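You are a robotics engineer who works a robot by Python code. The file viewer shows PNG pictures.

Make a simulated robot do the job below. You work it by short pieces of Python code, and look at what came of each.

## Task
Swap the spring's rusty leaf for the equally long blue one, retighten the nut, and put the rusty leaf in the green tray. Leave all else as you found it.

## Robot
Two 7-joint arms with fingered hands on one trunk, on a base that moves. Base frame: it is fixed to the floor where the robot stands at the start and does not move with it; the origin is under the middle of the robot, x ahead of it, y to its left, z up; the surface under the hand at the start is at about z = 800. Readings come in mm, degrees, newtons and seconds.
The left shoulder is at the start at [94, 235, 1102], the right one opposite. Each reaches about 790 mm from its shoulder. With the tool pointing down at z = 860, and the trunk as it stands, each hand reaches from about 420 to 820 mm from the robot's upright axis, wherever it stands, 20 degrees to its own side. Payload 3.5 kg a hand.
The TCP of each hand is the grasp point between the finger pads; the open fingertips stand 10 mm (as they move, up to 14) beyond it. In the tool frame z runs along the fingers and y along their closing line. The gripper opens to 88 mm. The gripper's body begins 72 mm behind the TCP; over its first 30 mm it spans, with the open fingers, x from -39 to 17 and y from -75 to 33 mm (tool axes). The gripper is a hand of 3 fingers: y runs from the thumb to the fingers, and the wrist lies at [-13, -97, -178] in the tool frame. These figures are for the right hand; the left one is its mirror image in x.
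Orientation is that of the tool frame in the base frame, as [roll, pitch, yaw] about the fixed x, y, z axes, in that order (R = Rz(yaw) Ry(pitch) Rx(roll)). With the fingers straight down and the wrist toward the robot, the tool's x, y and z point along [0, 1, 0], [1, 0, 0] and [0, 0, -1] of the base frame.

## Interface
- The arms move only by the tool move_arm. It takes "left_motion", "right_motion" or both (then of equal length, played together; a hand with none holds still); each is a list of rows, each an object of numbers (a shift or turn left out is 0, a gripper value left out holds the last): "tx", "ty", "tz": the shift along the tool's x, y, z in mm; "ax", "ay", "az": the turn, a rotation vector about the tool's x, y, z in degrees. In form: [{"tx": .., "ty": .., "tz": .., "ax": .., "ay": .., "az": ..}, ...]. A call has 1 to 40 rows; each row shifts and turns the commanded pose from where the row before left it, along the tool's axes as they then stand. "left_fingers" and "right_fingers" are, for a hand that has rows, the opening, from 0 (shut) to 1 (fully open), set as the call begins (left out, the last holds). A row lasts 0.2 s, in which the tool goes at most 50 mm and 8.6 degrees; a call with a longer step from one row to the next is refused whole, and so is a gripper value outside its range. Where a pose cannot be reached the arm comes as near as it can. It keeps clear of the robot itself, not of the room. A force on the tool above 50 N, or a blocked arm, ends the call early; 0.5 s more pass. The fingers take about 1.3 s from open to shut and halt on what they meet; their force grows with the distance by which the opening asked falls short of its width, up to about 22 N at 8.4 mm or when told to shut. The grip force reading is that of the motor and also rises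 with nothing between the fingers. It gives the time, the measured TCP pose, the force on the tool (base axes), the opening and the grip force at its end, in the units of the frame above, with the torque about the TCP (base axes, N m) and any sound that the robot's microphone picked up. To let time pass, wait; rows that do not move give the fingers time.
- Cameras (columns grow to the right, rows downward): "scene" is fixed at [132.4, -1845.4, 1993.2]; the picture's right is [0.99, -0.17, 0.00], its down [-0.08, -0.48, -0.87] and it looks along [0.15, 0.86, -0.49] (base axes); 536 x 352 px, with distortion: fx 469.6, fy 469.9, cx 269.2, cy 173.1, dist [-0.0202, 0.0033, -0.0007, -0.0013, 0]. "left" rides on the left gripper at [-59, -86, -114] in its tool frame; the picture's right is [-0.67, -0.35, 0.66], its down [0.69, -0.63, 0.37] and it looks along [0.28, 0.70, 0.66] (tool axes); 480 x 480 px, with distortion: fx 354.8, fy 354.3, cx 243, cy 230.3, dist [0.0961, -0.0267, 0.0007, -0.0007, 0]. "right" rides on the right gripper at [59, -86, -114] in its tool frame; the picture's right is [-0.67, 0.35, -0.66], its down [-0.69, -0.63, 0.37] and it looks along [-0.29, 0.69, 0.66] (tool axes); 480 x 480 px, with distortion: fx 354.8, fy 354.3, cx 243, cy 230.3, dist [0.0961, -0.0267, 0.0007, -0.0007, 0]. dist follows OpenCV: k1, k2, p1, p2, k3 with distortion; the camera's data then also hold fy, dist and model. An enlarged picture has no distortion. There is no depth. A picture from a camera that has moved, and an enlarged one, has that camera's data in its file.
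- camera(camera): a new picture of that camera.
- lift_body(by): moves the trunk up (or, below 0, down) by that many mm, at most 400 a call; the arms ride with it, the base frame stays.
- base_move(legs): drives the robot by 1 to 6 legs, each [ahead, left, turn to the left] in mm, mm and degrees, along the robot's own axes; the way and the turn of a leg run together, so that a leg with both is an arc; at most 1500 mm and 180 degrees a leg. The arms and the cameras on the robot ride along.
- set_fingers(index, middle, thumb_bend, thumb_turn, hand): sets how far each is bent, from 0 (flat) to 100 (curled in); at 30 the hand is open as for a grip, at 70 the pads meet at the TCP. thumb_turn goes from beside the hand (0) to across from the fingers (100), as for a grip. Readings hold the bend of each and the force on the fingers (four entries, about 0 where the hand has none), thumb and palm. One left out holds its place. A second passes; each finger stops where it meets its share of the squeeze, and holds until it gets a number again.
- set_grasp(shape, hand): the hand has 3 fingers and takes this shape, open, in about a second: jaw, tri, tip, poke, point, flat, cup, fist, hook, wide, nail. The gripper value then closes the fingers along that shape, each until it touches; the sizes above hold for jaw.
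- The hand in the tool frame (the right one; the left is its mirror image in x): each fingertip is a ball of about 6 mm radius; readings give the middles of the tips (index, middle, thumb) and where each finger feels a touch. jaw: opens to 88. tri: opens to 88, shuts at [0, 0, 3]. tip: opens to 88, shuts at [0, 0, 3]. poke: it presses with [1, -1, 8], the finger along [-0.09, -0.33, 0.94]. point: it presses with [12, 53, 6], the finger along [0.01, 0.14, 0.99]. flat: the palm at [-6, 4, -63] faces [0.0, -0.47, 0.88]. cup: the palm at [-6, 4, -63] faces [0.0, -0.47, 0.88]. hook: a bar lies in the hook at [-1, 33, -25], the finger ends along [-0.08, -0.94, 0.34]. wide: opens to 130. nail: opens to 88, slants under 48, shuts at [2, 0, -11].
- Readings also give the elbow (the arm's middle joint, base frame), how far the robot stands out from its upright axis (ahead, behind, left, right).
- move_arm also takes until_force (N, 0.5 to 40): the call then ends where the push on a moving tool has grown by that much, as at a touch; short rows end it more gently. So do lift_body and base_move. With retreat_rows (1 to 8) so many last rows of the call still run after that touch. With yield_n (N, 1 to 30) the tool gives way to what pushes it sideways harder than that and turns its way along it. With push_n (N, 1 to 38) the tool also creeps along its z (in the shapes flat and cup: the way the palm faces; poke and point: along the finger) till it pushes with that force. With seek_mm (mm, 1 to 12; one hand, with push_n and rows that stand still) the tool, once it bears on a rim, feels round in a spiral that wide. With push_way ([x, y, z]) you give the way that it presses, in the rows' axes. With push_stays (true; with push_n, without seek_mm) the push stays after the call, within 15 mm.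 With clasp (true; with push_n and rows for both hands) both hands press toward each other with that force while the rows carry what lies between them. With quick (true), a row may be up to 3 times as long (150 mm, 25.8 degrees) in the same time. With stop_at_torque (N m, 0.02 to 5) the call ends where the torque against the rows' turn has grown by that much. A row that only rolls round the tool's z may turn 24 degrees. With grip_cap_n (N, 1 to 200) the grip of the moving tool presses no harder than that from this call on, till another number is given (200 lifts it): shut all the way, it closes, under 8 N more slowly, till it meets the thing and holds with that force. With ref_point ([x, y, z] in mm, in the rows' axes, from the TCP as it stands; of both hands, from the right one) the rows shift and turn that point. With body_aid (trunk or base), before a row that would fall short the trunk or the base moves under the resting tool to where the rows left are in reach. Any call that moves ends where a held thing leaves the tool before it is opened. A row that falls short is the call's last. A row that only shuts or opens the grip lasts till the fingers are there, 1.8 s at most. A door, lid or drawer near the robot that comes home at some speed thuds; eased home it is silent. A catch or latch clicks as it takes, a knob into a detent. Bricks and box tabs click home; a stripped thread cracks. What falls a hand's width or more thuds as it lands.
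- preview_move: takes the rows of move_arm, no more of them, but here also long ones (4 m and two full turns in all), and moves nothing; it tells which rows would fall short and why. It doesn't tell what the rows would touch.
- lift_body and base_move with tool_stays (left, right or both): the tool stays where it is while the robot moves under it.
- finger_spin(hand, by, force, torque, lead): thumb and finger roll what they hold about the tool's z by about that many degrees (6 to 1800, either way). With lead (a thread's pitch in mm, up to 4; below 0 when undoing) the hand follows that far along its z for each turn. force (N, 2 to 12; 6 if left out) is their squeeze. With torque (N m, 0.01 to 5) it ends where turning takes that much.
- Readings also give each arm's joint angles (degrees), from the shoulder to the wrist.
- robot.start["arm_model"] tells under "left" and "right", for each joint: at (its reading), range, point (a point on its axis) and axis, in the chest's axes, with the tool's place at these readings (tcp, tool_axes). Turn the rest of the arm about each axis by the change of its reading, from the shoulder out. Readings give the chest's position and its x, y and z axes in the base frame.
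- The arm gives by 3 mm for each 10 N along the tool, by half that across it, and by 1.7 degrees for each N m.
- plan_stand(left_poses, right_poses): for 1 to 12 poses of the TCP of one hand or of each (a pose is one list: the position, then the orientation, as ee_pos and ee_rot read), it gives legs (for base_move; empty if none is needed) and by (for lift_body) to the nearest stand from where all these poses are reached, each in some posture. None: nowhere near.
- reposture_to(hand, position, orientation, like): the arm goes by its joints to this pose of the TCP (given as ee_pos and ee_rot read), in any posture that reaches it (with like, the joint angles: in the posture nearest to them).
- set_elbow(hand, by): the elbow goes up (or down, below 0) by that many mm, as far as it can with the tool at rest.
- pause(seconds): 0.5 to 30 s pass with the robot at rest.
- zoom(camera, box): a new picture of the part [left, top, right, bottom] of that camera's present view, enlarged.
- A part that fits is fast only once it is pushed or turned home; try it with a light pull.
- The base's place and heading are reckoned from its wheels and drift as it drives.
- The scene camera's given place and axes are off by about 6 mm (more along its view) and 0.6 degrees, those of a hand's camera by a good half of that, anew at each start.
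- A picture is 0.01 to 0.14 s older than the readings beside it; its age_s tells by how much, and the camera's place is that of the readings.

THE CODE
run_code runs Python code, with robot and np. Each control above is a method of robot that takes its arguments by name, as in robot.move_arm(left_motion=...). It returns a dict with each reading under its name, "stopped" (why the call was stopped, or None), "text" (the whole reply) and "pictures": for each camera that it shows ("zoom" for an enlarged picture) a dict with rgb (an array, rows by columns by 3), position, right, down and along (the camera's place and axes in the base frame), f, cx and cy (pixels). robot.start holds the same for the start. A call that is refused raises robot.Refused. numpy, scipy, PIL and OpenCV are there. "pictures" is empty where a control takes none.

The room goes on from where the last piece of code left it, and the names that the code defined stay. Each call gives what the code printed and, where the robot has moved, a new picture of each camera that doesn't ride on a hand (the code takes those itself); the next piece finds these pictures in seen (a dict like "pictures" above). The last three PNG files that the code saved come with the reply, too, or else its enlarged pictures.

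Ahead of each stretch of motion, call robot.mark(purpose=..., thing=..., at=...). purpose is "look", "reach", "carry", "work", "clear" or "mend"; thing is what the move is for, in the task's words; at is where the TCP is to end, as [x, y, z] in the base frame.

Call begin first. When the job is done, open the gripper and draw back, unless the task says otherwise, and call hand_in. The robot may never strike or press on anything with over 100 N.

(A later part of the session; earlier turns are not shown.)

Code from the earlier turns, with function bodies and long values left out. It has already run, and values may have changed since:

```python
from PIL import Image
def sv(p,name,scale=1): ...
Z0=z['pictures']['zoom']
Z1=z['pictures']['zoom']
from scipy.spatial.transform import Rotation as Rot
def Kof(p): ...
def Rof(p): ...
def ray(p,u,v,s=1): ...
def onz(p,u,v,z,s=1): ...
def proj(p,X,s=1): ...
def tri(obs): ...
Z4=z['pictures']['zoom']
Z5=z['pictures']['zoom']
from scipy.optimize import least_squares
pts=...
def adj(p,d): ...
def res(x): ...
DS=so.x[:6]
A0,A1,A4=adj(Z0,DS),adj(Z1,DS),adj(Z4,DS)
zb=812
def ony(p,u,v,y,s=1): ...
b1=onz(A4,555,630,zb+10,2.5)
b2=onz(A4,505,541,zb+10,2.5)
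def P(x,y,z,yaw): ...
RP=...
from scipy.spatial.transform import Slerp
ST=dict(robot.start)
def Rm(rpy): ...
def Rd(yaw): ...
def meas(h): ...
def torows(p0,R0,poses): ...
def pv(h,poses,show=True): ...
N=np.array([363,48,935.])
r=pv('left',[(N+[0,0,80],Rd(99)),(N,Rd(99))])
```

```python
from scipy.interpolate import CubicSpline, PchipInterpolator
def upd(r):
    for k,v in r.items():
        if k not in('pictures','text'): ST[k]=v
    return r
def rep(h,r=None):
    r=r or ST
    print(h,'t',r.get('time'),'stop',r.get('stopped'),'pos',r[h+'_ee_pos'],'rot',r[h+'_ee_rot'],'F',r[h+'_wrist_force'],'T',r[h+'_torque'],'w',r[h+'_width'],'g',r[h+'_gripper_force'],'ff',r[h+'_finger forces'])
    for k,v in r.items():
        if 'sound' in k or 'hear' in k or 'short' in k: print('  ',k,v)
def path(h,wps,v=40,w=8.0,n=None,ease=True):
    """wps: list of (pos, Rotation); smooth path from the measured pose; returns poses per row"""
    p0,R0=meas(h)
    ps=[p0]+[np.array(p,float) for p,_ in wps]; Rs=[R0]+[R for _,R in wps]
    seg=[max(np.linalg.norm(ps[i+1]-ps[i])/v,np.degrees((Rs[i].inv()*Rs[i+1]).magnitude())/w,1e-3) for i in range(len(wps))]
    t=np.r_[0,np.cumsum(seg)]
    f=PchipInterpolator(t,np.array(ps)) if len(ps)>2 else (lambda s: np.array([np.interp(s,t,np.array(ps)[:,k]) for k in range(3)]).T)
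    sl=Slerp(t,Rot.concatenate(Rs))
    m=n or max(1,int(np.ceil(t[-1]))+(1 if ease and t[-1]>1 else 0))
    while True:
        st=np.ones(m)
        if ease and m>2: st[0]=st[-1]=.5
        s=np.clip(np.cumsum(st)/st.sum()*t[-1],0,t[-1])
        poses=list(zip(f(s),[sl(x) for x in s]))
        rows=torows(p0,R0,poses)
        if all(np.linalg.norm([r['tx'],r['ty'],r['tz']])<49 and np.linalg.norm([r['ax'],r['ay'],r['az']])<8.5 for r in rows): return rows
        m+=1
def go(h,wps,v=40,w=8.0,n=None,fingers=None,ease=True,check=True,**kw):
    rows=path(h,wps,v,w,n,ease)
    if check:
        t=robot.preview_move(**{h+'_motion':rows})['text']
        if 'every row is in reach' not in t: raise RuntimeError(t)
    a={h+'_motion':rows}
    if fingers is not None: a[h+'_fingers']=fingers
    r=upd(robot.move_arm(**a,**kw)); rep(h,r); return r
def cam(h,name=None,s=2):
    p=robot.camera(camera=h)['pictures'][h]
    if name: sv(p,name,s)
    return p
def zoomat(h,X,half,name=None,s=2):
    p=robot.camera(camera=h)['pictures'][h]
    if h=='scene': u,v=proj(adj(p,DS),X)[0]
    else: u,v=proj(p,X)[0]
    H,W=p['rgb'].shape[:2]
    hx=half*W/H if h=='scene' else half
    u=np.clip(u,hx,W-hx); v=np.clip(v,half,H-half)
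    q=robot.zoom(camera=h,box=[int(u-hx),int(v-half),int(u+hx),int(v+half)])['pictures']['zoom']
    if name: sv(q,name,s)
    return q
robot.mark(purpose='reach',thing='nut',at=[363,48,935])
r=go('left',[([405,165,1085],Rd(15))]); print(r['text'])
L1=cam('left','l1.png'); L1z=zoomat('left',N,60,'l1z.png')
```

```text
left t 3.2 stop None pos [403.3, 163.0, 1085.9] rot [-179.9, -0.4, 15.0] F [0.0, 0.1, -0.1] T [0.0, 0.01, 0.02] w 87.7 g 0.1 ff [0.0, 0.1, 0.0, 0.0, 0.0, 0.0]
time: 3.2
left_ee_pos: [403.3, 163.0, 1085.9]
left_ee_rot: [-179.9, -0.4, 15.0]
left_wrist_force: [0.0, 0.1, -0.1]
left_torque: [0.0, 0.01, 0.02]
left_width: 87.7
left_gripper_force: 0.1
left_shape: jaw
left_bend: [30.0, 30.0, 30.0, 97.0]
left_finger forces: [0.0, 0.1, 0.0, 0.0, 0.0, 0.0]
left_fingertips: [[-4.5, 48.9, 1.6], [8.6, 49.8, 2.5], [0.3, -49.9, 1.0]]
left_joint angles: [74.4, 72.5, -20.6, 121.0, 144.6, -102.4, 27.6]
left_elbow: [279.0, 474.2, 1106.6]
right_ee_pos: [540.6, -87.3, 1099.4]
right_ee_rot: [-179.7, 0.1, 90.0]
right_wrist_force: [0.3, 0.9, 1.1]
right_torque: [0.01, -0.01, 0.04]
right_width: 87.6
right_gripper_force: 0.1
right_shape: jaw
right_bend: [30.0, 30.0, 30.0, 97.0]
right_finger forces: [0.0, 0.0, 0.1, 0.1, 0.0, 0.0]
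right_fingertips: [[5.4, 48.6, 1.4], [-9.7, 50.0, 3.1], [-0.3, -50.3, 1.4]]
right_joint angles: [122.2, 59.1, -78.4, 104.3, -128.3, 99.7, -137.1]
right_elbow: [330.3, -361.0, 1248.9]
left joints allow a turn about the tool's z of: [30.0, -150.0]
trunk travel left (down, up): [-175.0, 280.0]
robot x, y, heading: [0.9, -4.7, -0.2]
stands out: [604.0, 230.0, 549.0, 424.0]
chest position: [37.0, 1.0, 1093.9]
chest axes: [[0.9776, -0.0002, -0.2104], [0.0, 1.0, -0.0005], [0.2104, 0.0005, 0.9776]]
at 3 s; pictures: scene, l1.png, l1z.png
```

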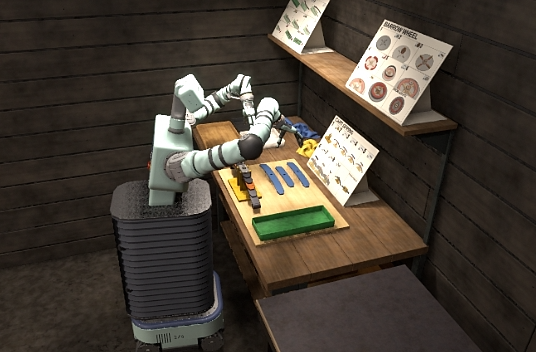

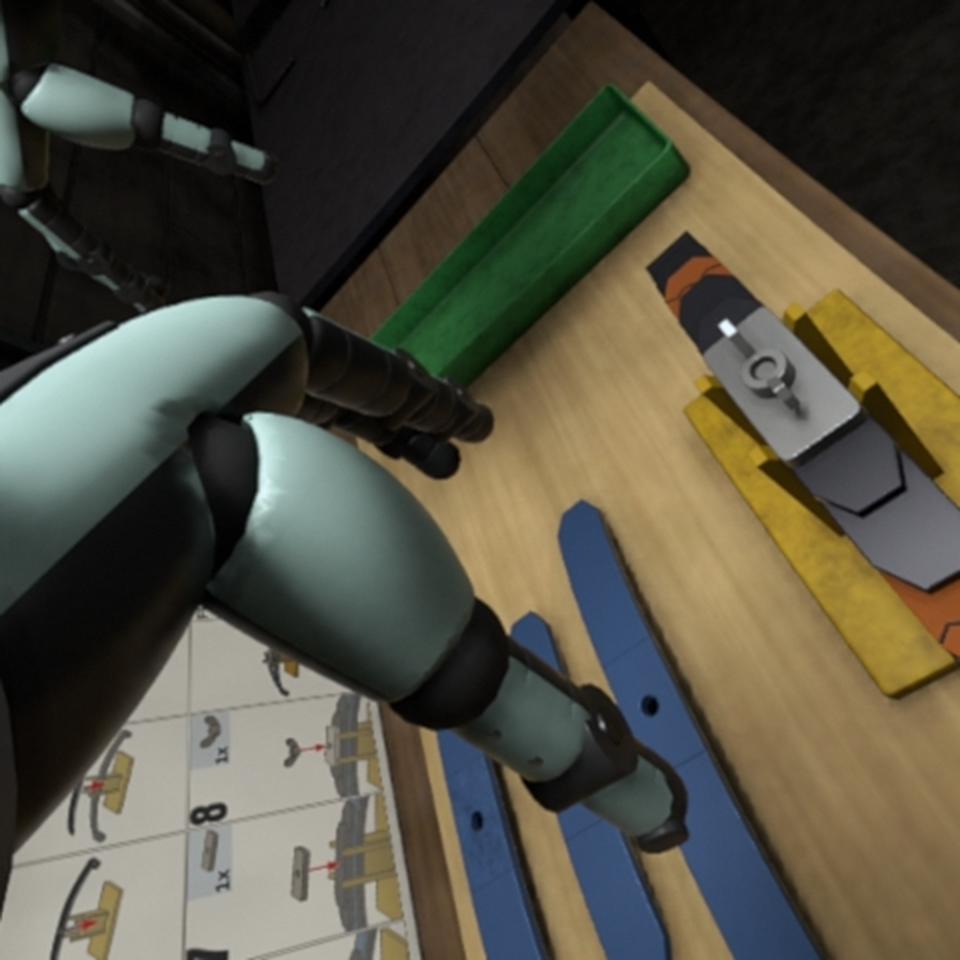

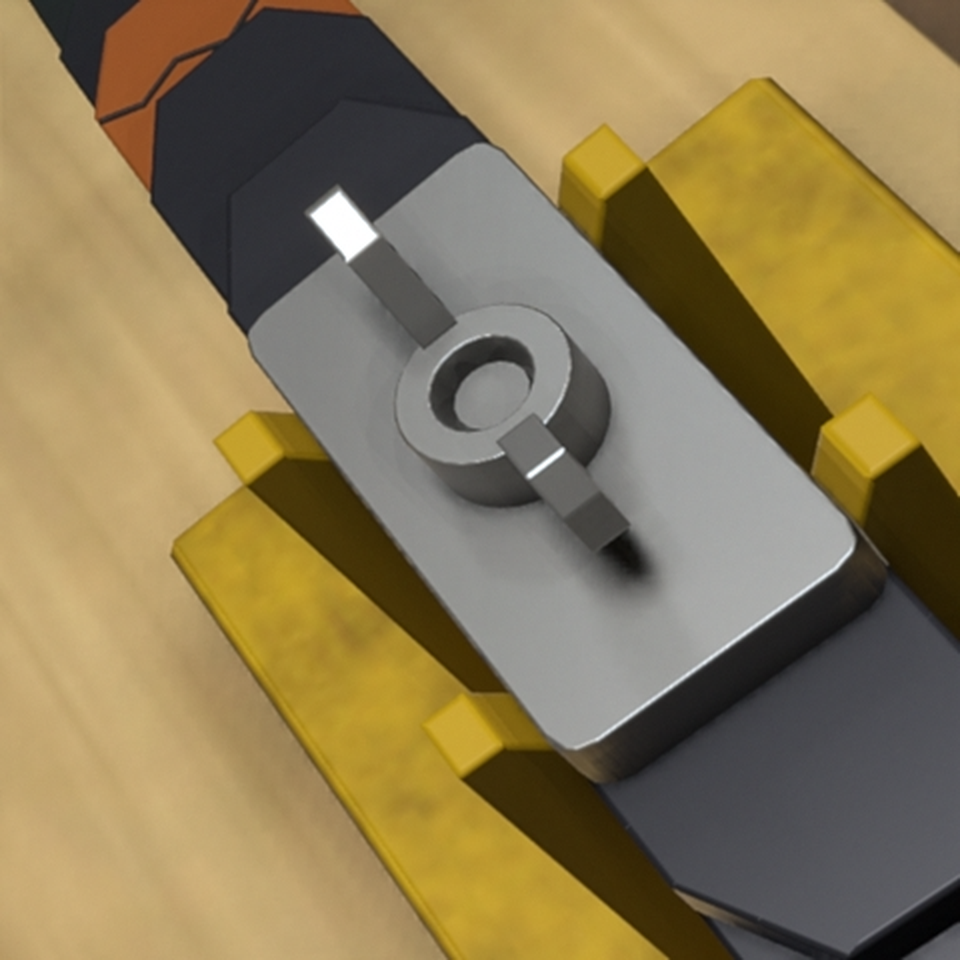

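```python
print('hub top',tri([(L1z,484,384,2),(A4,615,199,2.5)]))
print('wing far(+y) top',tri([(L1z,546,462,2),(A4,595,124,2.5)]))
for nm,a,b in [('post -x -y',(603,162),(553,298)),('post -x +y',(869,435),(501,212)),('post +x -y',(250,447),(727,270)),('post +x +y',(464,733),(675,186))]:
    print(nm,tri([(L1z,*a,2),(A4,*b,2.5)]))
print('holes',tri([(L1,649,705,2),(A1,626,244,2)]),tri([(L1,477,820,2),(A1,915,212,2)]),tri([(L1,477,820,2),(Z5,781,590,2)]))
print('base corner',tri([(L1z,760,76,2),(A4,523,795,2.5)]),tri([(L1z,171,547,2),(A4,925,725,2.5)]))
for u,v in [(485,140),(245,328),(570,755),(862,540)]: print('plate',onz(L1z,u,v,926,2))
for u,v in [(484,384),(322,200),(397,400),(572,365)]: print('nut',onz(L1z,u,v,936,2))
for y0 in (-81,-60,-40):
    pv('left',[(N+[0,0,60],Rd(-30)),(N+[0,0,60],Rd(y0)),(N,Rd(y0))]+[(N,Rd(y)) for y in range(y0+15,170,15)])
```

```text
hub top (array([360.6,  40.9, 941.6]), [2.6, 2.6])
wing far(+y) top (array([357.9,  61.2, 953.4]), [2.9, 2.9])
post -x -y (array([340.5,  14.3, 928.6]), [2.6, 2.6])
post -x +y (array([333. ,  61.6, 929.2]), [2.1, 2.1])
post +x -y (array([387.6,  21.4, 928.4]), [2.4, 2.4])
post +x +y (array([380.3,  68.4, 928.7]), [2.4, 2.4])
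holes (array([504.8, 117.7, 841.8]), [1.9, 1.9]) (array([642.8, 138.3, 833.6]), [1.9, 1.9]) (array([672.5, 128.9, 796.2]), [0.0, 0.0])
base corner (array([321.2, -64. , 826.8]), [2.0, 2.0]) (array([428.4, -48.4, 826.4]), [2.8, 2.8])
plate [347.2   0.6 926. ]
plate [380.2   4.5 926. ]
plate [370.   75.5 926. ]
plate [336.5  69.9 926. ]
nut [358.7  37.1 936. ]
nut [364.3   3.1 936. ]
nut [367.2  32.9 936. ]
nut [350.3  41.  936. ]
left left hand would fall short: row 2, 3, 13, 19 (row 2: joint 5 at its end (1 is at the shoulder); short by 2.0 mm and 19.0 degrees; another posture of the arm reaches the last pose; with body_aid the robot looks for a place from which the rows are in reach)
left fingertips at the last pose, as now bent (base frame): [[385.0, 92.0, 934.0], [373.0, 98.0, 933.0], [345.0, 2.0, 935.0]]
left left hand would fall short: row 12, 18 (row 12: joint 4, 6 at its end (1 is at the shoulder); short by 2.0 mm and 11.0 degrees; another posture of the arm reaches the last pose; with body_aid the robot looks for a place from which the rows are in reach)
left fingertips at the last pose, as now bent (base frame): [[381.0, 94.0, 934.0], [367.0, 99.0, 933.0], [350.0, 0.0, 935.0]]
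left every row is in reach
left fingertips at the last pose, as now bent (base frame): [[388.0, 91.0, 934.0], [376.0, 97.0, 933.0], [342.0, 3.0, 935.0]]
at 3 s; pictures: scene
```

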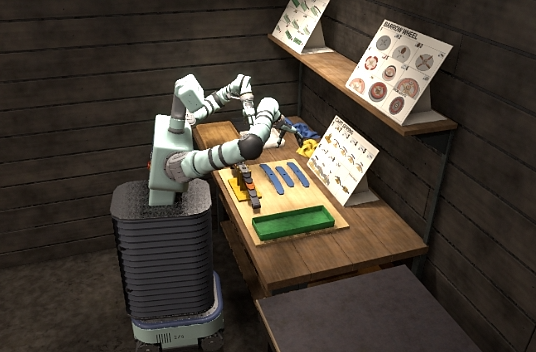

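```python
AM=robot.start['arm_model']
def fk(h,q):
    m=AM[h]; R=np.eye(3); t=np.zeros(3); pts=[]
    for i in range(7):
        a=np.array(m['axis'][i]);a/=np.linalg.norm(a); c=np.array(m['point'][i])
        pts.append(R@c+t)
        Ri=Rot.from_rotvec(a*np.radians(q[i]-m['at'][i])).as_matrix()
        t=R@(c-Ri@c)+t; R=R@Ri
    C=np.array(ST['chest axes']).T; cp=np.array(ST['chest position'])
    return C@(R@np.array(m['tcp'])+t)+cp, C@R@np.array(m['tool_axes']).T, [C@p+cp for p in pts]
p,R,_=fk('left',ST['left_joint angles']); print(p,Rot.from_matrix(R).as_euler('xyz',degrees=True),ST['left_ee_pos'])
def ik(h,p,R,q0,wm=0.02):
    rg=np.array(AM[h]['range']); mid=rg.mean(1); hw=(rg[:,1]-rg[:,0])/2
    def f(q):
        pp,RR,_=fk(h,q)
        return np.r_[pp-p,np.degrees((Rot.from_matrix(RR).inv()*R).as_rotvec())*3, wm*(q-q0), 1.0*((q-mid)/hw)**5]
    s=least_squares(f,np.clip(q0,rg[:,0]+.1,rg[:,1]-.1),bounds=(rg[:,0],rg[:,1])); return s.x,np.linalg.norm(s.fun[:6])
N=np.array([360,41,938.])
q=np.array(ST['left_joint angles'])
for y in list(range(15,-100,-15))+list(range(-90,170,15)):
    q,e=ik('left',N,Rd(y),q); print(y,q,round(e,1),fk('left',q)[2][3])
def fine(a,b,st=8):
    n=int(np.ceil(abs(b-a)/st)); return [(N,Rd(y)) for y in np.linspace(a,b,n+1)[1:]]
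pv('left',[(N+[0,0,60],Rd(-40)),(N+[0,0,40],Rd(-81)),(N,Rd(-81))]+fine(-81,99))
pv('left',[(N+[0,0,60],Rd(99)),(N,Rd(99))]+fine(99,145,15)+fine(145,-35,15)+fine(-35,145,15))
pv('right',[(N+[0,0,60],Rd(99)),(N,Rd(99))]+fine(99,279,15)+fine(279,99,15)+fine(99,279,15))
```

```text
[ 400.9  162.8 1089.1] [-179.9   -0.5   15. ] [403.3, 163.0, 1085.9]
15 [ 63.8  46.9 -37.2 135.8 104.8 -97.7  45.2] 0.0 [327.9 394.6 988.3]
0 [ 63.   44.8 -35.1 130.5 114.7 -98.9  27.2] 0.0 [328.8 387.1 979.7]
-15 [  64.2   42.6  -35.2  124.7  125.  -102.6   12.2] 0.0 [335.1 376.2 979.1]
-30 [  67.    40.8  -37.2  118.9  135.2 -107.6   -0.6] 0.0 [344.8 363.6 985.5]
-45 [  71.1   39.5  -41.1  113.5  144.8 -113.2  -12. ] 0.0 [356.5 350.2 998.9]
-60 [  76.4   38.6  -46.9  108.6  153.8 -118.4  -23.1] 0.0 [ 368.8  336.6 1019.3]
-75 [  83.1   38.   -54.4  104.5  161.7 -122.6  -34.7] 0.0 [ 380.2  322.  1046.8]
-90 [  95.5   40.5  -69.8  104.1  164.  -115.2  -55.9] 8.3 [ 388.1  312.8 1106.7]
-90 [  95.6   40.5  -69.9  104.1  164.  -115.1  -56. ] 8.3 [ 388.1  312.8 1106.9]
-75 [  92.8   43.3  -67.3  104.9  161.4 -108.5  -48.5] 0.0 [ 382.6  330.9 1098.7]
-60 [ 88.8  46.9 -63.5 109.1 154.1 -99.5 -39.7] 0.0 [ 373.4  353.9 1087.6]
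-45 [ 85.5  50.7 -60.6 114.1 145.6 -90.2 -29.7] 0.0 [ 362.5  375.7 1080.9]
-30 [ 83.3  54.5 -59.1 119.7 135.8 -80.9 -18. ] 0.0 [ 351.1  395.4 1080. ]
-15 [ 82.4  58.1 -58.8 125.6 124.5 -72.8  -3.1] 0.0 [ 340.8  411.2 1084.1]
0 [ 82.3  60.7 -59.2 131.4 111.7 -68.3  16.3] 0.0 [ 333.5  421.3 1089.4]
15 [ 82.5  61.5 -59.4 136.7  99.2 -69.9  39.8] 0.0 [ 331.6  423.8 1091.9]
30 [ 83.7  60.2 -60.3 141.1  90.3 -77.7  65. ] 0.0 [ 336.7  417.4 1093.3]
45 [ 83.9  55.9 -59.8 144.   87.9 -92.8  90.1] 0.1 [ 348.4  400.1 1085.3]
60 [  64.    32.4  -39.7  144.   107.4 -149.1  122.5] 0.9 [343.6 328.  952.2]
75 [  77.9   37.9  -53.3  144.   111.2 -149.1  149.4] 0.3 [ 371.9  329.7 1021.8]
90 [  99.6   41.8  -72.5  142.1  111.1 -134.2  167.4] 0.0 [ 387.2  312.6 1128.4]
105 [ 136.6   37.5 -103.7  138.   106.2  -94.4  172. ] 0.1 [ 339.7  243.6 1290.1]
120 [ 157.2   25.2 -119.4  132.4  114.6  -70.2  172. ] 0.1 [ 269.5  164.6 1353.9]
135 [ 162.7   18.4 -123.8  126.5  129.7  -66.3  172. ] 0.0 [ 243.4  128.3 1359.8]
150 [ 165.2   13.3 -127.3  120.4  145.6  -67.   172. ] 0.0 [ 229.9  103.6 1356.6]
165 [ 166.9    8.6 -131.7  114.5  161.7  -69.6  172. ] 0.0 [ 220.    82.2 1349.9]
left left hand would fall short: row 2, 3 (row 2: joint 5 at its end (1 is at the shoulder); short by 6.0 mm and 15.0 degrees; another posture of the arm reaches the last pose; with body_aid the robot looks for a place from which the rows are in reach)
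left fingertips at the last pose, as now bent (base frame): [[409.0, 44.0, 937.0], [408.0, 58.0, 936.0], [311.0, 33.0, 938.0]]
left every row is in reach
left fingertips at the last pose, as now bent (base frame): [[392.0, 79.0, 937.0], [381.0, 87.0, 936.0], [331.0, 0.0, 938.0]]
right right hand would fall short: row 14, 38 (row 14: the arm would meet the other arm; short by 0.0 mm and 4.0 degrees; another posture of the arm reaches the last pose; with body_aid the robot looks for a place from which the rows are in reach)
right fingertips at the last pose, as now bent (base frame): [[311.0, 28.0, 937.0], [308.0, 42.0, 936.0], [408.0, 49.0, 939.0]]
at 3 s; pictures: scene
```

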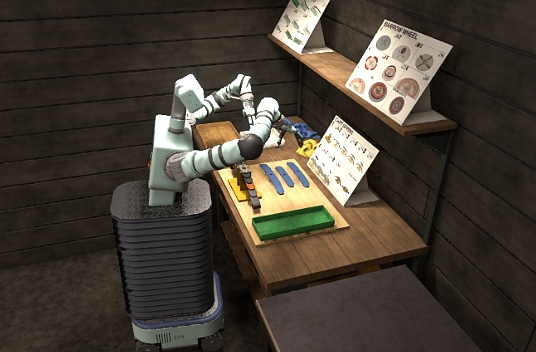

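```python
def marg(h,q):
    rg=np.array(AM[h]['range']); m=np.minimum(q-rg[:,0],rg[:,1]-q); return round(m.min()),int(m.argmin())+1
for sh in [(0,0),(-40,100),(-60,100),(-30,140),(-60,140)]:
    o=np.array([-sh[0],-sh[1],0.]); print('shift',sh)
    q=np.array(ST['left_joint angles']); out=[]
    for y in list(range(15,-82,-16)): q,e=ik('left',N+o,Rd(y),q,wm=0.005)
    for y in range(-81,130,20):
        q,e=ik('left',N+o,Rd(y),q,wm=0.005); out.append((y,marg('left',q),round(e),round(fk('left',q)[2][3][2])))
    print(' L',out)
    q=np.array(ST['right_joint angles']); out=[]
    for nm,p,y in [('spr',[360,41,980],99),('spr',[360,41,900],99),('park',[600,-90,820],99),('blue',[643,139,900],99),('blue',[643,139,828],99),('tray',[530,-275,900],50),('tray',[530,-275,830],9)]:
        q,e=ik('right',np.array(p)+o,Rd(y),q,wm=0.005); out.append((nm,marg('right',q),round(e),round(q[3])))
    print(' R',out)
```

```text
shift (0, 0)
 L [(-81, (0, 5), 0, 1096), (-61, (10, 5), 0, 1065), (-41, (22, 5), 0, 1044), (-21, (21, 4), 0, 1038), (-1, (13, 4), 0, 1032), (19, (7, 4), 0, 1005), (39, (2, 4), 0, 989), (59, (0, 4), 0, 936), (79, (0, 4), 0, 1095), (99, (4, 4), 0, 1288), (119, (0, 7), 0, 1353)]
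 R [('spr', (14, 4), 0, 130), ('spr', (14, 4), 0, 130), ('park', (26, 5), 0, 95), ('blue', (27, 2), 0, 41), ('blue', (21, 2), 0, 34), ('tray', (22, 5), 0, 118), ('tray', (31, 3), 0, 100)]
shift (-40, 100)
 L [(-81, (1, 5), 0, 1071), (-61, (14, 5), 0, 1039), (-41, (28, 5), 0, 1017), (-21, (41, 4), 0, 1009), (-1, (32, 4), 0, 1013), (19, (25, 4), 0, 1026), (39, (21, 4), 0, 1053), (59, (20, 4), 0, 1106), (79, (22, 4), 0, 1187), (99, (15, 7), 0, 1279), (119, (10, 7), 0, 1315)]
 R [('spr', (5, 4), 0, 139), ('spr', (5, 4), 0, 139), ('park', (36, 5), 0, 88), ('blue', (35, 7), 0, 53), ('blue', (38, 2), 0, 48), ('tray', (25, 5), 0, 105), ('tray', (30, 5), 0, 89)]
shift (-60, 100)
 L [(-81, (0, 5), 1, 1061), (-61, (13, 5), 0, 1040), (-41, (27, 5), 0, 1017), (-21, (41, 5), 0, 1007), (-1, (37, 4), 0, 1008), (19, (29, 4), 0, 1020), (39, (24, 4), 0, 1046), (59, (23, 4), 0, 1096), (79, (25, 4), 0, 1170), (99, (18, 7), 0, 1262), (119, (12, 7), 0, 1306)]
 R [('spr', (9, 4), 0, 135), ('spr', (8, 4), 0, 136), ('park', (38, 3), 0, 81), ('blue', (26, 7), 0, 42), ('blue', (28, 7), 0, 35), ('tray', (27, 5), 0, 100), ('tray', (32, 5), 0, 83)]
shift (-30, 140)
 L [(-81, (4, 5), 0, 1064), (-61, (18, 5), 0, 1034), (-41, (32, 5), 0, 1014), (-21, (44, 4), 0, 1007), (-1, (36, 4), 0, 1012), (19, (29, 4), 0, 1028), (39, (25, 4), 0, 1061), (59, (25, 4), 0, 1119), (79, (28, 4), 0, 1200), (99, (16, 7), 0, 1280), (119, (10, 7), 0, 1303)]
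 R [('spr', (0, 4), 1, 144), ('spr', (0, 4), 6, 144), ('park', (34, 5), 0, 91), ('blue', (40, 7), 0, 65), ('blue', (40, 3), 0, 61), ('tray', (25, 5), 0, 105), ('tray', (28, 5), 0, 90)]
shift (-60, 140)
 L [(-81, (1, 5), 0, 1071), (-61, (16, 5), 0, 1039), (-41, (31, 5), 0, 1016), (-21, (43, 2), 0, 1005), (-1, (42, 4), 0, 1007), (19, (35, 4), 0, 1020), (39, (31, 4), 0, 1049), (59, (30, 4), 0, 1100), (79, (33, 4), 0, 1173), (99, (20, 7), 0, 1258), (119, (13, 7), 0, 1290)]
 R [('spr', (5, 4), 0, 139), ('spr', (4, 4), 0, 140), ('park', (38, 7), 0, 81), ('blue', (29, 7), 0, 52), ('blue', (33, 7), 0, 47), ('tray', (29, 5), 0, 97), ('tray', (32, 5), 0, 81)]
at 3 s; pictures: none, as the robot has not moved
```

```python
robot.mark(purpose='reach',thing='nut',at=[360,41,940])
r=upd(robot.base_move(legs=[[-50,90,0]],tool_stays='left')); print(r['text'])
L2=cam('left','l2.png'); L2z=zoomat('left',N,60,'l2z.png')
```

```text
time: 5.8
left_ee_pos: [403.7, 165.6, 1086.4]
left_ee_rot: [-179.9, -0.2, 14.9]
left_wrist_force: [-1.0, 0.2, 0.3]
left_torque: [-0.01, -0.01, -0.02]
left_width: 87.7
left_gripper_force: 0.1
left_shape: jaw
left_bend: [30.0, 30.0, 30.0, 97.0]
left_finger forces: [0.0, 0.0, 0.0, 0.0, 0.0, 0.0]
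left_fingertips: [[-4.5, 48.9, 1.6], [8.6, 49.8, 2.5], [0.3, -49.9, 1.0]]
left_joint angles: [86.9, 54.4, -33.1, 109.5, 132.6, -103.7, 33.2]
left_elbow: [301.1, 486.4, 1108.7]
right_ee_pos: [488.9, 5.8, 1100.2]
right_ee_rot: [-179.8, 0.1, 90.1]
right_wrist_force: [-0.4, 0.5, 0.4]
right_torque: [-0.01, 0.0, 0.0]
right_width: 87.6
right_gripper_force: 0.1
right_shape: jaw
right_bend: [30.0, 30.0, 30.0, 97.0]
right_finger forces: [0.0, 0.0, 0.0, 0.0, 0.0, 0.1]
right_fingertips: [[5.4, 48.6, 1.4], [-9.7, 50.0, 3.1], [-0.3, -50.3, 1.4]]
right_joint angles: [122.1, 59.1, -78.4, 104.3, -128.3, 99.7, -137.0]
right_elbow: [280.6, -274.2, 1246.5]
trunk travel left (down, up): [-174.0, 280.0]
robot x, y, heading: [-51.4, 88.9, 0.4]
stands out: [604.0, 263.0, 469.0, 423.0]
chest position: [-14.0, 91.4, 1093.8]
chest axes: [[0.9778, 0.0016, -0.2093], [-0.002, 1.0, -0.0014], [0.2093, 0.0018, 0.9778]]
at 6 s; pictures: scene, l2.png, l2z.png
```

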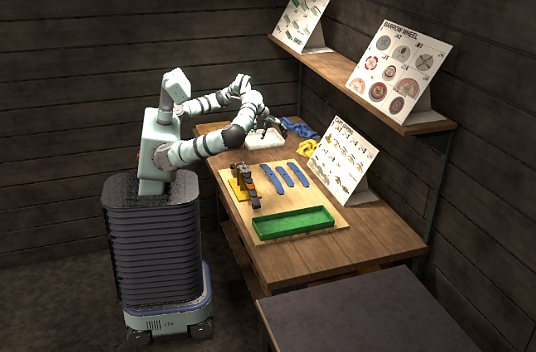

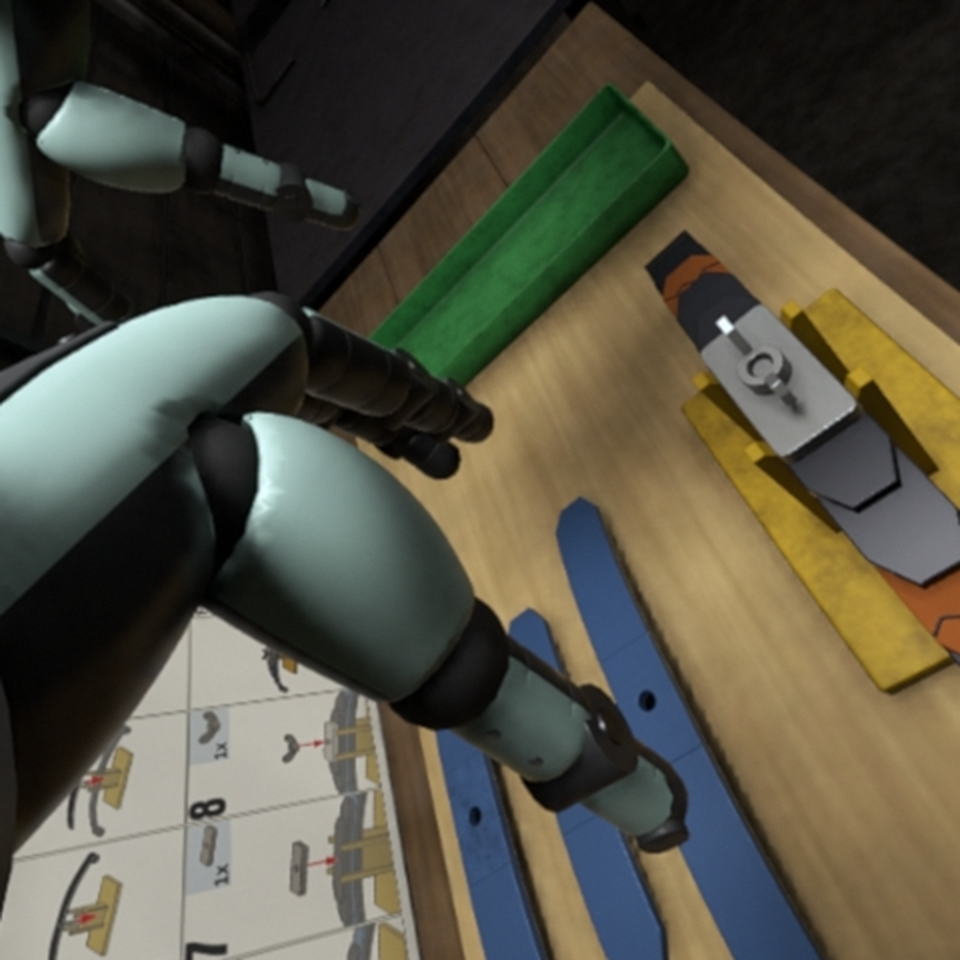

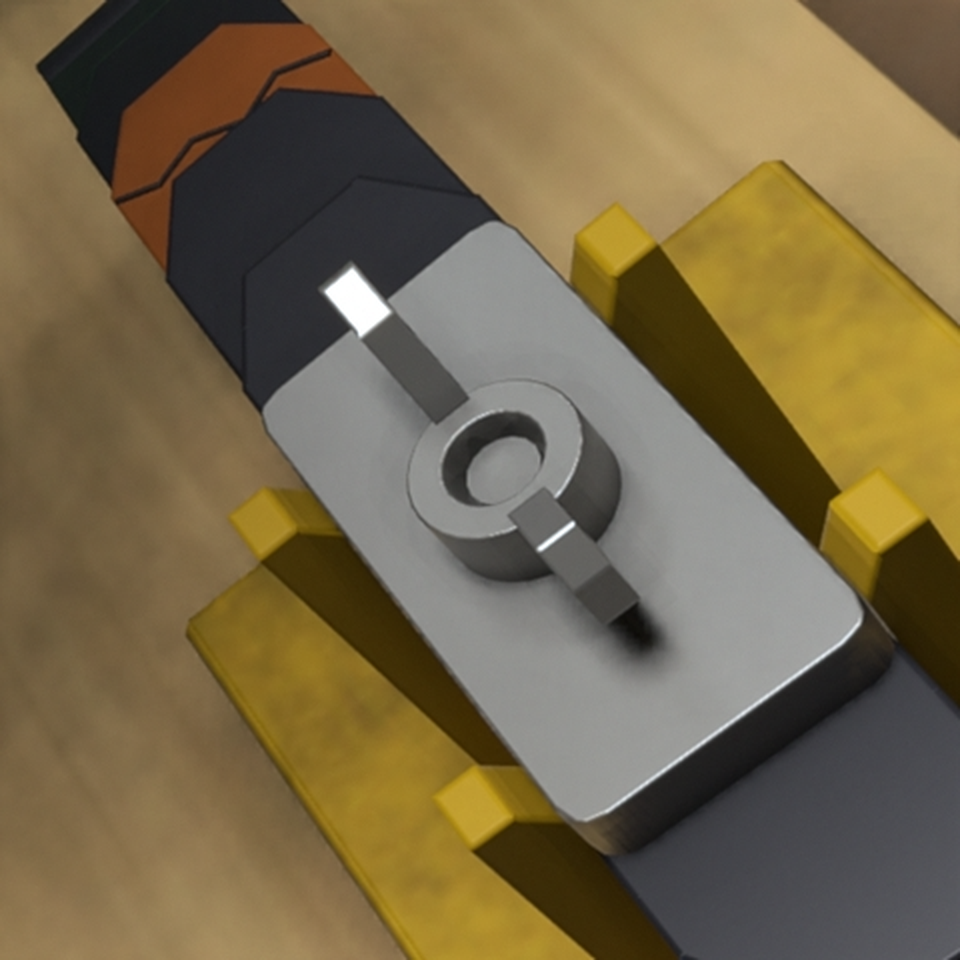

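```python
def go2(wl,wr,v=40,w=8.0,lf=None,rf=None,**kw):
    n=max(len(path('left',wl,v,w)),len(path('right',wr,v,w)))
    a=dict(left_motion=path('left',wl,v,w,n),right_motion=path('right',wr,v,w,n))
    assert len(a['left_motion'])==len(a['right_motion'])
    t=robot.preview_move(**a)['text']
    if 'fall short' in t: raise RuntimeError(t)
    if lf is not None: a['left_fingers']=lf
    if rf is not None: a['right_fingers']=rf
    r=upd(robot.move_arm(**a,**kw)); rep('left',r); rep('right',r); return r
print(onz(L2z,495,459,941.6,2),onz(L1z,484,384,941.6,2))
robot.mark(purpose='reach',thing='nut',at=[360,41,940])
r=go2([([360,42,985],Rd(-65))],[([520,-110,1100],Rd(99))],lf=0.42,rf=0.65)
print(r['left_fingertips'],r['left_joint angles'],r['right_fingertips'])
L3=cam('left','l3.png'); L3z=zoomat('left',N,80,'l3z.png'); S3=zoomat('scene',[360,41,900],30,'s3.png',2.5)
```

```text
[358.1  41.3 941.6] [358.   41.2 941.6]
left t 9.0 stop None pos [360.5, 41.3, 984.7] rot [-180.0, 0.1, -64.6] F [-0.2, -0.2, 0.3] T [0.02, -0.01, -0.01] w 36.4 g 0.1 ff [0.1, 0.0, 0.0, 0.1, 0.0, 0.0]
right t 9.0 stop None pos [519.6, -112.1, 1101.9] rot [179.8, -0.2, 98.8] F [0.0, 0.5, -0.3] T [0.01, 0.02, -0.01] w 58.7 g 0.0 ff [0.0, 0.1, 0.0, 0.0, 0.0, 0.1]
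[[-4.6, 23.8, 3.7], [8.9, 23.6, 3.2], [-0.5, -25.2, 2.4]] [90.0, 20.4, -45.7, 82.1, 160.1, -131.7, -20.9] [[4.8, 34.8, 3.9], [-8.5, 33.4, 3.5], [0.0, -34.5, 2.8]]
at 9 s; pictures: scene, l3.png, l3z.png, s3.png
```

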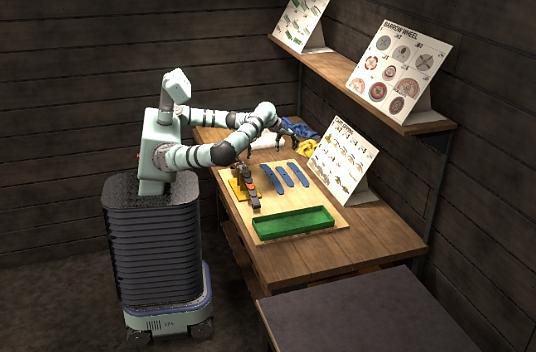

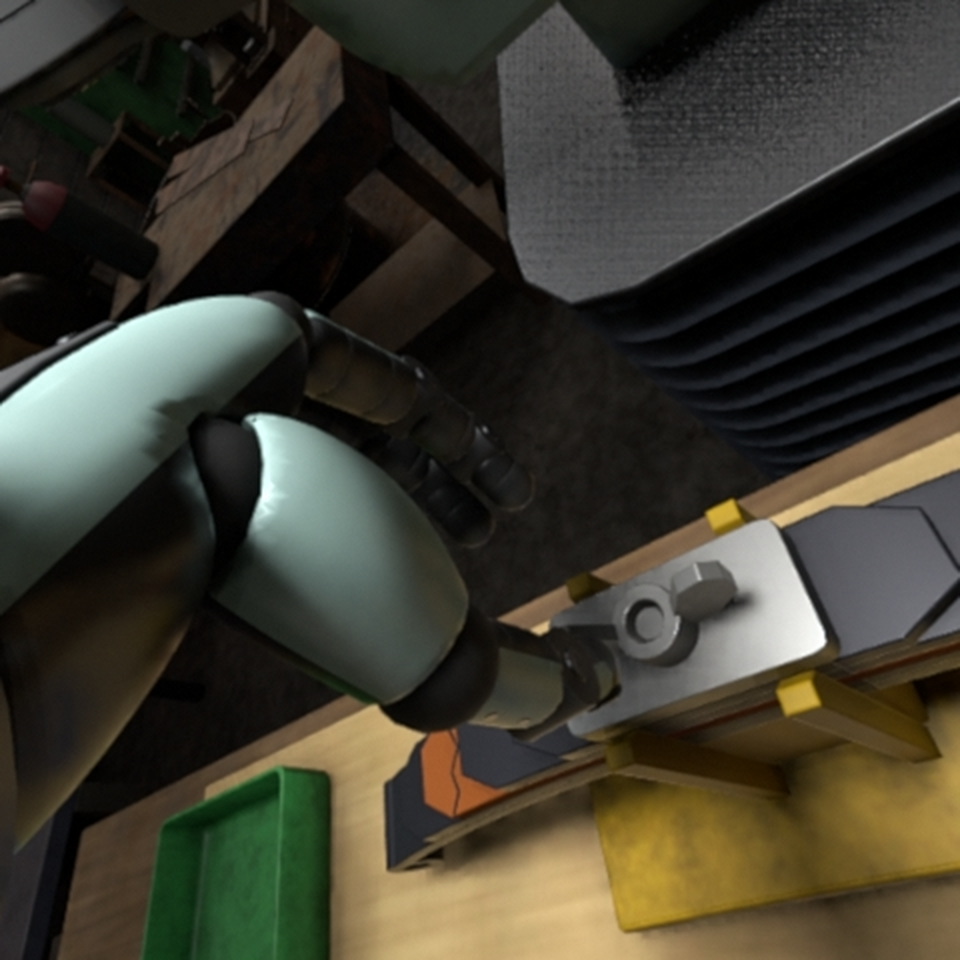

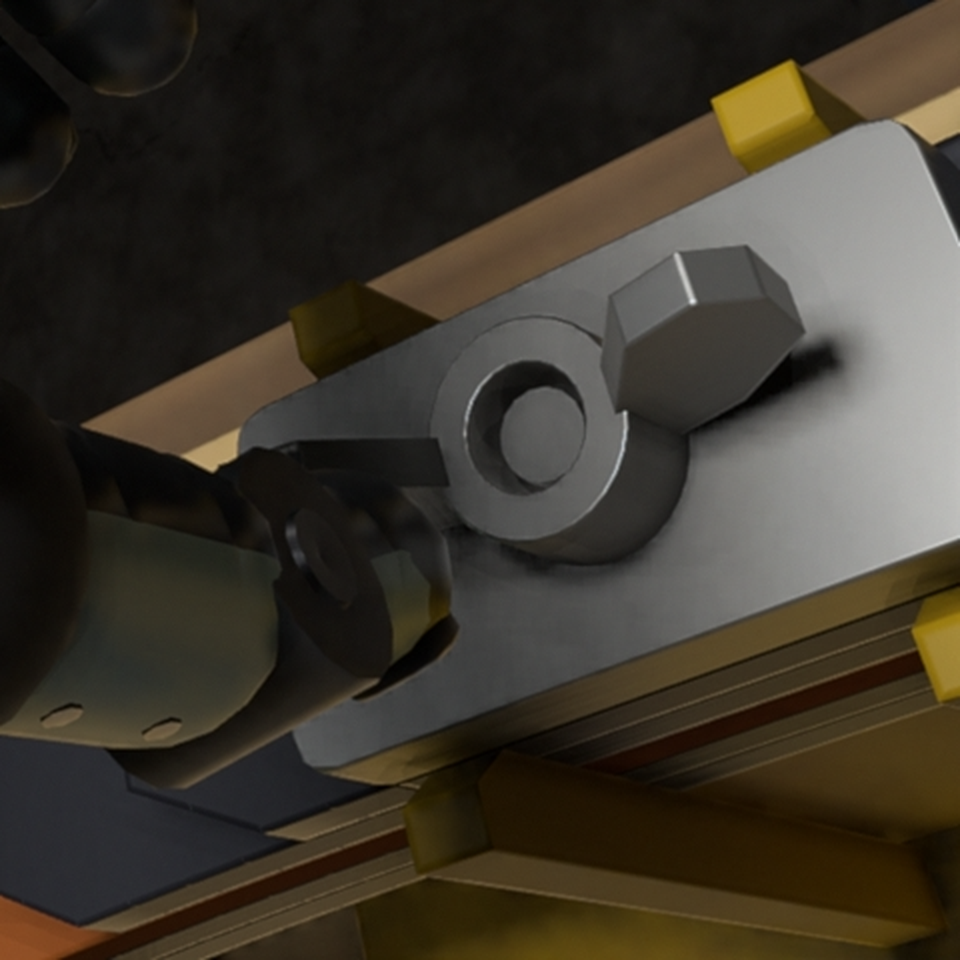

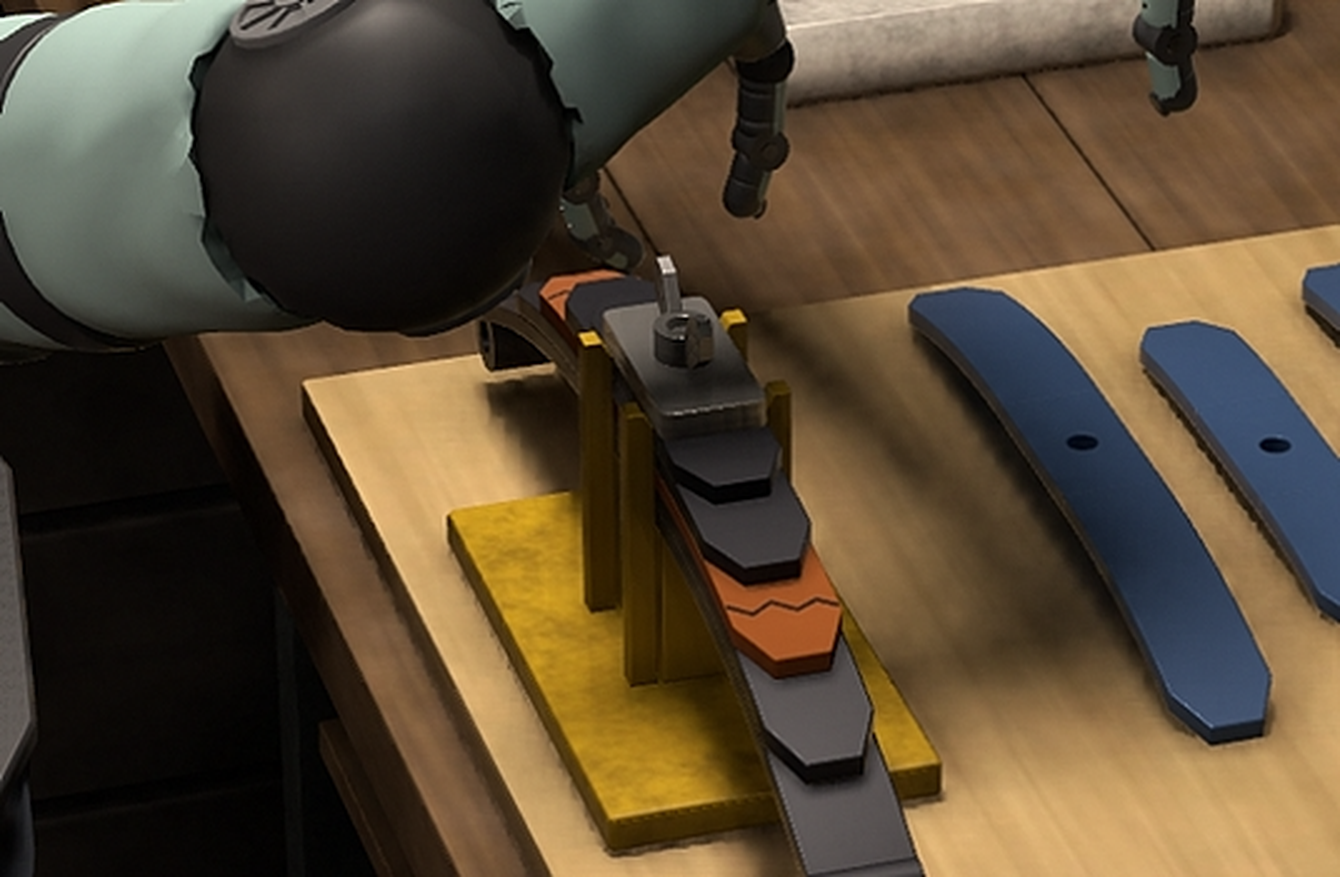

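```python
def adjc(p,d):
    q=dict(p); M=Rof(p); M2=M@Rot.from_rotvec(np.radians(d[3:])).as_matrix()
    q['position']=np.array(p['position'])+M@d[:3]
    q['right'],q['down'],q['along']=M2.T
    return q
OB={
 'hub':[('L',L2z,495,459,2),('L',L3z,528,428,2),('S',Z4,615,199,2.5)],
 'bolt':[('L',L2z,504,471,2),('L',L3z,543,436,2)],
 'p--':[('L',L2z,615,241,2),('L',L3z,328,325,2),('S',Z4,553,298,2.5)],
 'p-+':[('L',L2z,878,509,2),('L',L3z,763,105,2),('S',Z4,501,212,2.5)],
 'p+-':[('L',L2z,264,523,2),('L',L3z,447,822,2),('S',Z4,727,270,2.5)],
 'p++':[('L',L2z,475,805,2),('L',L3,797,695,2),('S',Z4,675,186,2.5)],
 'wingtop':[('L',L2z,574,521,2),('L',L3z,677,253,2)],
 'wingtop2':[('L',L2z,537,547,2),('L',L3z,693,304,2)],
 'pl-+':[('L',L2z,868,615,2),('L',L3z,893,116,2)],
 'pl++':[('L',L2z,577,828,2),('L',L3,832,643,2)],
 'pl+-':[('L',L2z,259,404,2),('L',L3z,306,768,2)],
 'base+-':[('L',L2z,186,627,2),('L',L3,622,930,2),('S',Z4,925,725,2.5)],
 'tray1':[('L',L2,609,86,2),('L',L3,162,825,2),('S',Z0,172,301,1)],
 'tray2':[('L',L2,668,142,2),('L',L3,281,767,2),('S',Z0,146,249,1)],
 'h1':[('L',L2,646,700,2),('S',Z1,626,244,2)],
 'h3':[('L',L2,475,816,2),('L',Z5,781,590,2),('S',Z1,915,212,2)],
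}
for k,v in OB.items():
    o=[x[1:] for x in v if x[0]=='L']
    if len(o)>1: print(k,tri(o))
def bundle(OB,extra=()):
    Ps=list(OB.values())+list(extra)
    X0=np.array([tri([o[1:] for o in P])[0] for P in Ps])
    def res(x):
        D=dict(S=x[:6],L=x[6:12],R=x[12:18]); X=x[18:].reshape(-1,3); r=[]
        for P,Xi in zip(Ps,X):
            for c,p,u,v,s in P:
                q=adj(p,D[c]) if c=='S' else adjc(p,D[c])
                dist=np.linalg.norm(Xi-p['position'])
                sig=np.hypot(1.5,(0.5+dist*0.0015*(c!='S'))*p['f']*s/dist)
                r+=list((proj(q,Xi,s)[0]-[u,v])/sig)
        r+=list(D['S']/np.array([5,5,5,.4,.4,.4]))+list(D['L']/np.array([2,2,2,.25,.25,.25]))+list(D['R']/np.array([2,2,2,.25,.25,.25]))
        return np.array(r)
    so=least_squares(res,np.r_[np.zeros(18),X0.ravel()],loss='soft_l1')
    print(np.round(so.x[:18].reshape(3,6),2).tolist(),'max',np.abs(so.fun).max().round(1),'cost',round(so.cost,1))
    X=so.x[18:].reshape(-1,3)
    return so.x[:6],so.x[6:12],so.x[12:18],dict(zip(OB,X))
DS,DL,DR,XX=bundle(OB,pts)
for k,v in XX.items(): print(k,v)
```

```text
hub (array([357.9,  48.2, 947.5]), [2.2, 2.2])
bolt (array([358.1,  48.2, 945. ]), [2.1, 2.1])
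p-- (array([338.3,  21. , 933. ]), [2.0, 2.0])
p-+ (array([331.5,  68.2, 935.5]), [2.2, 2.2])
p+- (array([384.3,  28.8, 934.3]), [1.9, 1.9])
p++ (array([377.3,  75.5, 936.5]), [2.0, 2.0])
wingtop (array([352.8,  69.2, 961.2]), [2.2, 2.2])
wingtop2 (array([356.8,  69.6, 961.2]), [2.2, 2.2])
pl-+ (array([337.2,  79.4, 938. ]), [2.2, 2.2])
pl++ (array([369. ,  86.2, 940.9]), [2.3, 2.3])
pl+- (array([378.6,  16.1, 936.4]), [2.3, 2.3])
base+- (array([424. , -38.9, 834.7]), [2.0, 2.0])
tray1 (array([ 370.2, -347.1,  851.8]), [0.2, 0.2])
tray2 (array([ 352.4, -234.1,  852.5]), [2.1, 2.1])
h3 (array([673.6, 129. , 794.6]), [0.4, 0.4])
[[1.63, 0.58, -0.65, -0.54, -0.44, -0.46], [-0.75, 4.98, -0.27, -0.06, -0.08, -0.08], [1.25, 0.8, 0.37, -0.14, 0.09, 0.21]] max 2.5 cost 9.8
hub [361.7  44.9 940.3]
bolt [361.6  44.9 937.8]
p-- [341.8  18.  927.1]
p-+ [334.   65.4 927.5]
p+- [388.7  25.3 927.2]
p++ [381.3  72.4 927.4]
wingtop [356.2  66.4 954.2]
wingtop2 [360.3  66.9 954.1]
pl-+ [339.9  76.9 930. ]
pl++ [372.7  83.6 931.8]
pl+- [382.9  12.4 929.5]
base+- [430.  -44.3 825. ]
tray1 [ 374.8 -355.4  846.3]
tray2 [ 356.7 -239.6  847. ]
h1 [505.6 122.1 840.9]
h3 [643.8 143.  833.2]
at 9 s; pictures: none, as the robot has not moved
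```

```python
from PIL import ImageDraw
def tipsW(h):
    p,R=meas(h); return p+R.apply(np.array(ST[h+'_fingertips']))
def draw(p,name,items,s=2):
    im=Image.fromarray(p['rgb']).resize((int(p['rgb'].shape[1]*s),int(p['rgb'].shape[0]*s)),Image.LANCZOS)
    im=im.point(lambda x:int(255*(x/255)**0.6))
    d=ImageDraw.Draw(im)
    for q,X,rad,col in items:
        for x in np.atleast_2d(X):
            u,v=proj(q,x,s)[0]; rr=max(2,rad*q['f']*s/((x-q['position'])@q['along']))
            d.ellipse([u-rr,v-rr,u+rr,v+rr],outline=col)
    im.save(name)
T=tipsW('left')
q=zoomat('left',meas('left')[0],90)
draw(q,'t.png',[(q,T,6,'red'),(adjc(q,DL),T,6,'lime')])
```

```text
at 9 s; pictures: t.png
```

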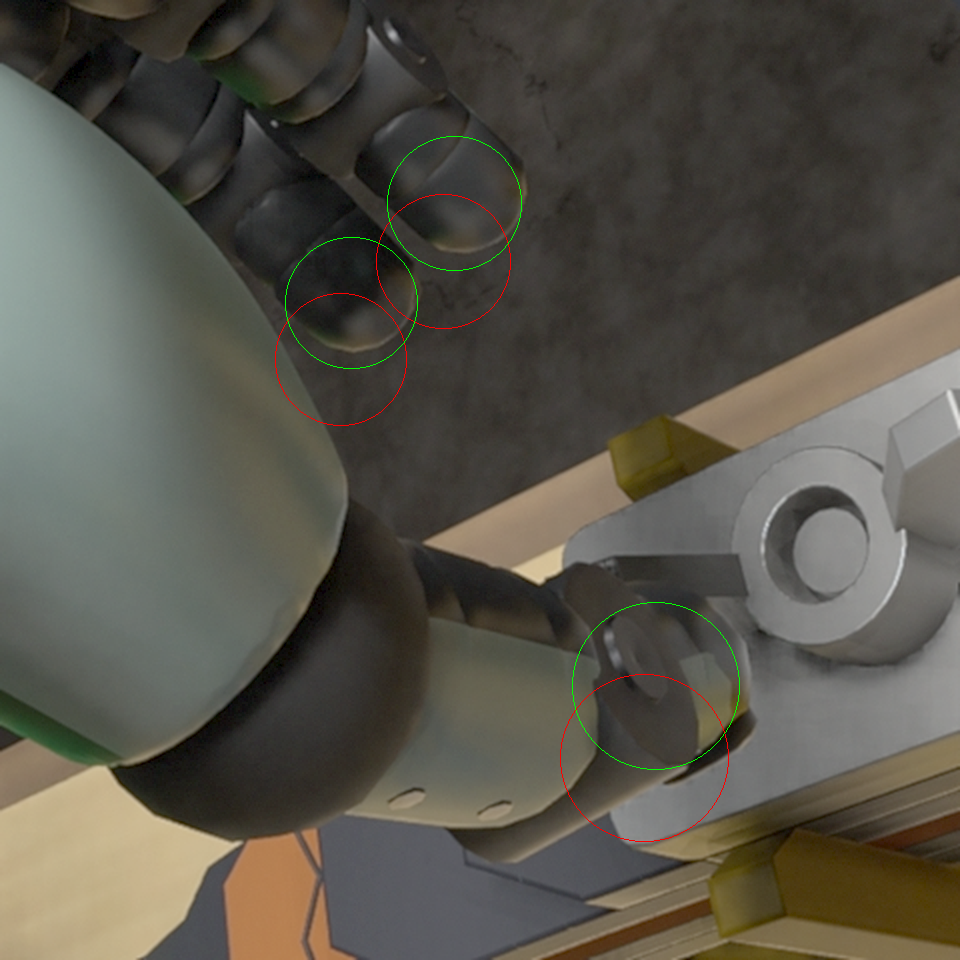

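```python
FIX=[('L',q,458,186,2,T[0]),('L',q,352,286,2,T[1]),('L',q,665,680,2,T[2])]
def bundle(OB,extra=()):
    Ps=list(OB.values())+list(extra)
    X0=np.array([tri([o[1:] for o in P])[0] for P in Ps])
    def res(x):
        D=dict(S=x[:6],L=x[6:12],R=x[12:18]); X=x[18:].reshape(-1,3); r=[]
        for P,Xi in zip(Ps,X):
            for c,p,u,v,s in P:
                q=adj(p,D[c]) if c=='S' else adjc(p,D[c])
                dist=np.linalg.norm(Xi-p['position'])
                sig=np.hypot(1.5,(0.5+dist*0.0015*(c!='S'))*p['f']*s/dist)
                r+=list((proj(q,Xi,s)[0]-[u,v])/sig)
        for c,p,u,v,s,Xi in FIX:
            dist=np.linalg.norm(Xi-p['position'])
            r+=list((proj(adjc(p,D[c]),Xi,s)[0]-[u,v])/(0.8*p['f']*s/dist))
        r+=list(D['S']/np.array([5,5,5,.4,.4,.4]))+list(D['L']/np.array([3,3,3,.3,.3,.3]))+list(D['R']/np.array([3,3,3,.3,.3,.3]))
        return np.array(r)
    so=least_squares(res,np.r_[np.zeros(18),X0.ravel()],loss='soft_l1')
    print(np.round(so.x[:18].reshape(3,6),2).tolist(),'max',np.abs(so.fun).max().round(1),'cost',round(so.cost,1))
    X=so.x[18:].reshape(-1,3)
    return so.x[:6],so.x[6:12],so.x[12:18],dict(zip(OB,X))
DS,DL,DR,XX=bundle(OB,pts)
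for k,v in XX.items(): print(k,v)
TR=tipsW('right')
qr=zoomat('right',meas('right')[0],110)
draw(qr,'t.png',[(qr,TR,6,'red'),(adjc(qr,DR),TR,6,'lime')])
a=adjc(L3z,DL)
print('hub dia',np.linalg.norm(onz(a,431,415,XX['hub'][2],2)-onz(a,627,440,XX['hub'][2],2)),'hole',np.linalg.norm(onz(a,467,420,XX['hub'][2],2)-onz(a,586,433,XX['hub'][2],2)),'bolt',np.linalg.norm(onz(a,501,432,XX['bolt'][2],2)-onz(a,586,440,XX['bolt'][2],2)))
```

```text
[[0.93, -0.56, -0.65, -0.56, -0.56, -0.42], [-0.83, 5.98, -0.67, 0.02, -0.12, -0.18], [2.01, 0.97, 0.46, -0.09, 0.07, 0.22]] max 2.0 cost 10.1
hub [362.1  44.3 939.5]
bolt [362.1  44.3 936.8]
p-- [342.2  17.4 926.3]
p-+ [334.3  64.9 926.6]
p+- [389.3  24.8 926.5]
p++ [381.8  72.1 926.6]
wingtop [356.6  65.9 953.2]
wingtop2 [360.7  66.3 953.1]
pl-+ [340.2  76.4 929. ]
pl++ [373.2  83.2 930.6]
pl+- [383.5  11.6 928.5]
base+- [430.7 -44.8 824.3]
tray1 [ 375.5 -356.6  845.9]
tray2 [ 357.3 -240.7  846.5]
h1 [506.3 122.2 840. ]
h3 [644.6 143.1 832.6]
hub dia 18.78882916524688 hole 11.389073046050777 bolt 8.137635887307516
at 9 s; pictures: t.png
```

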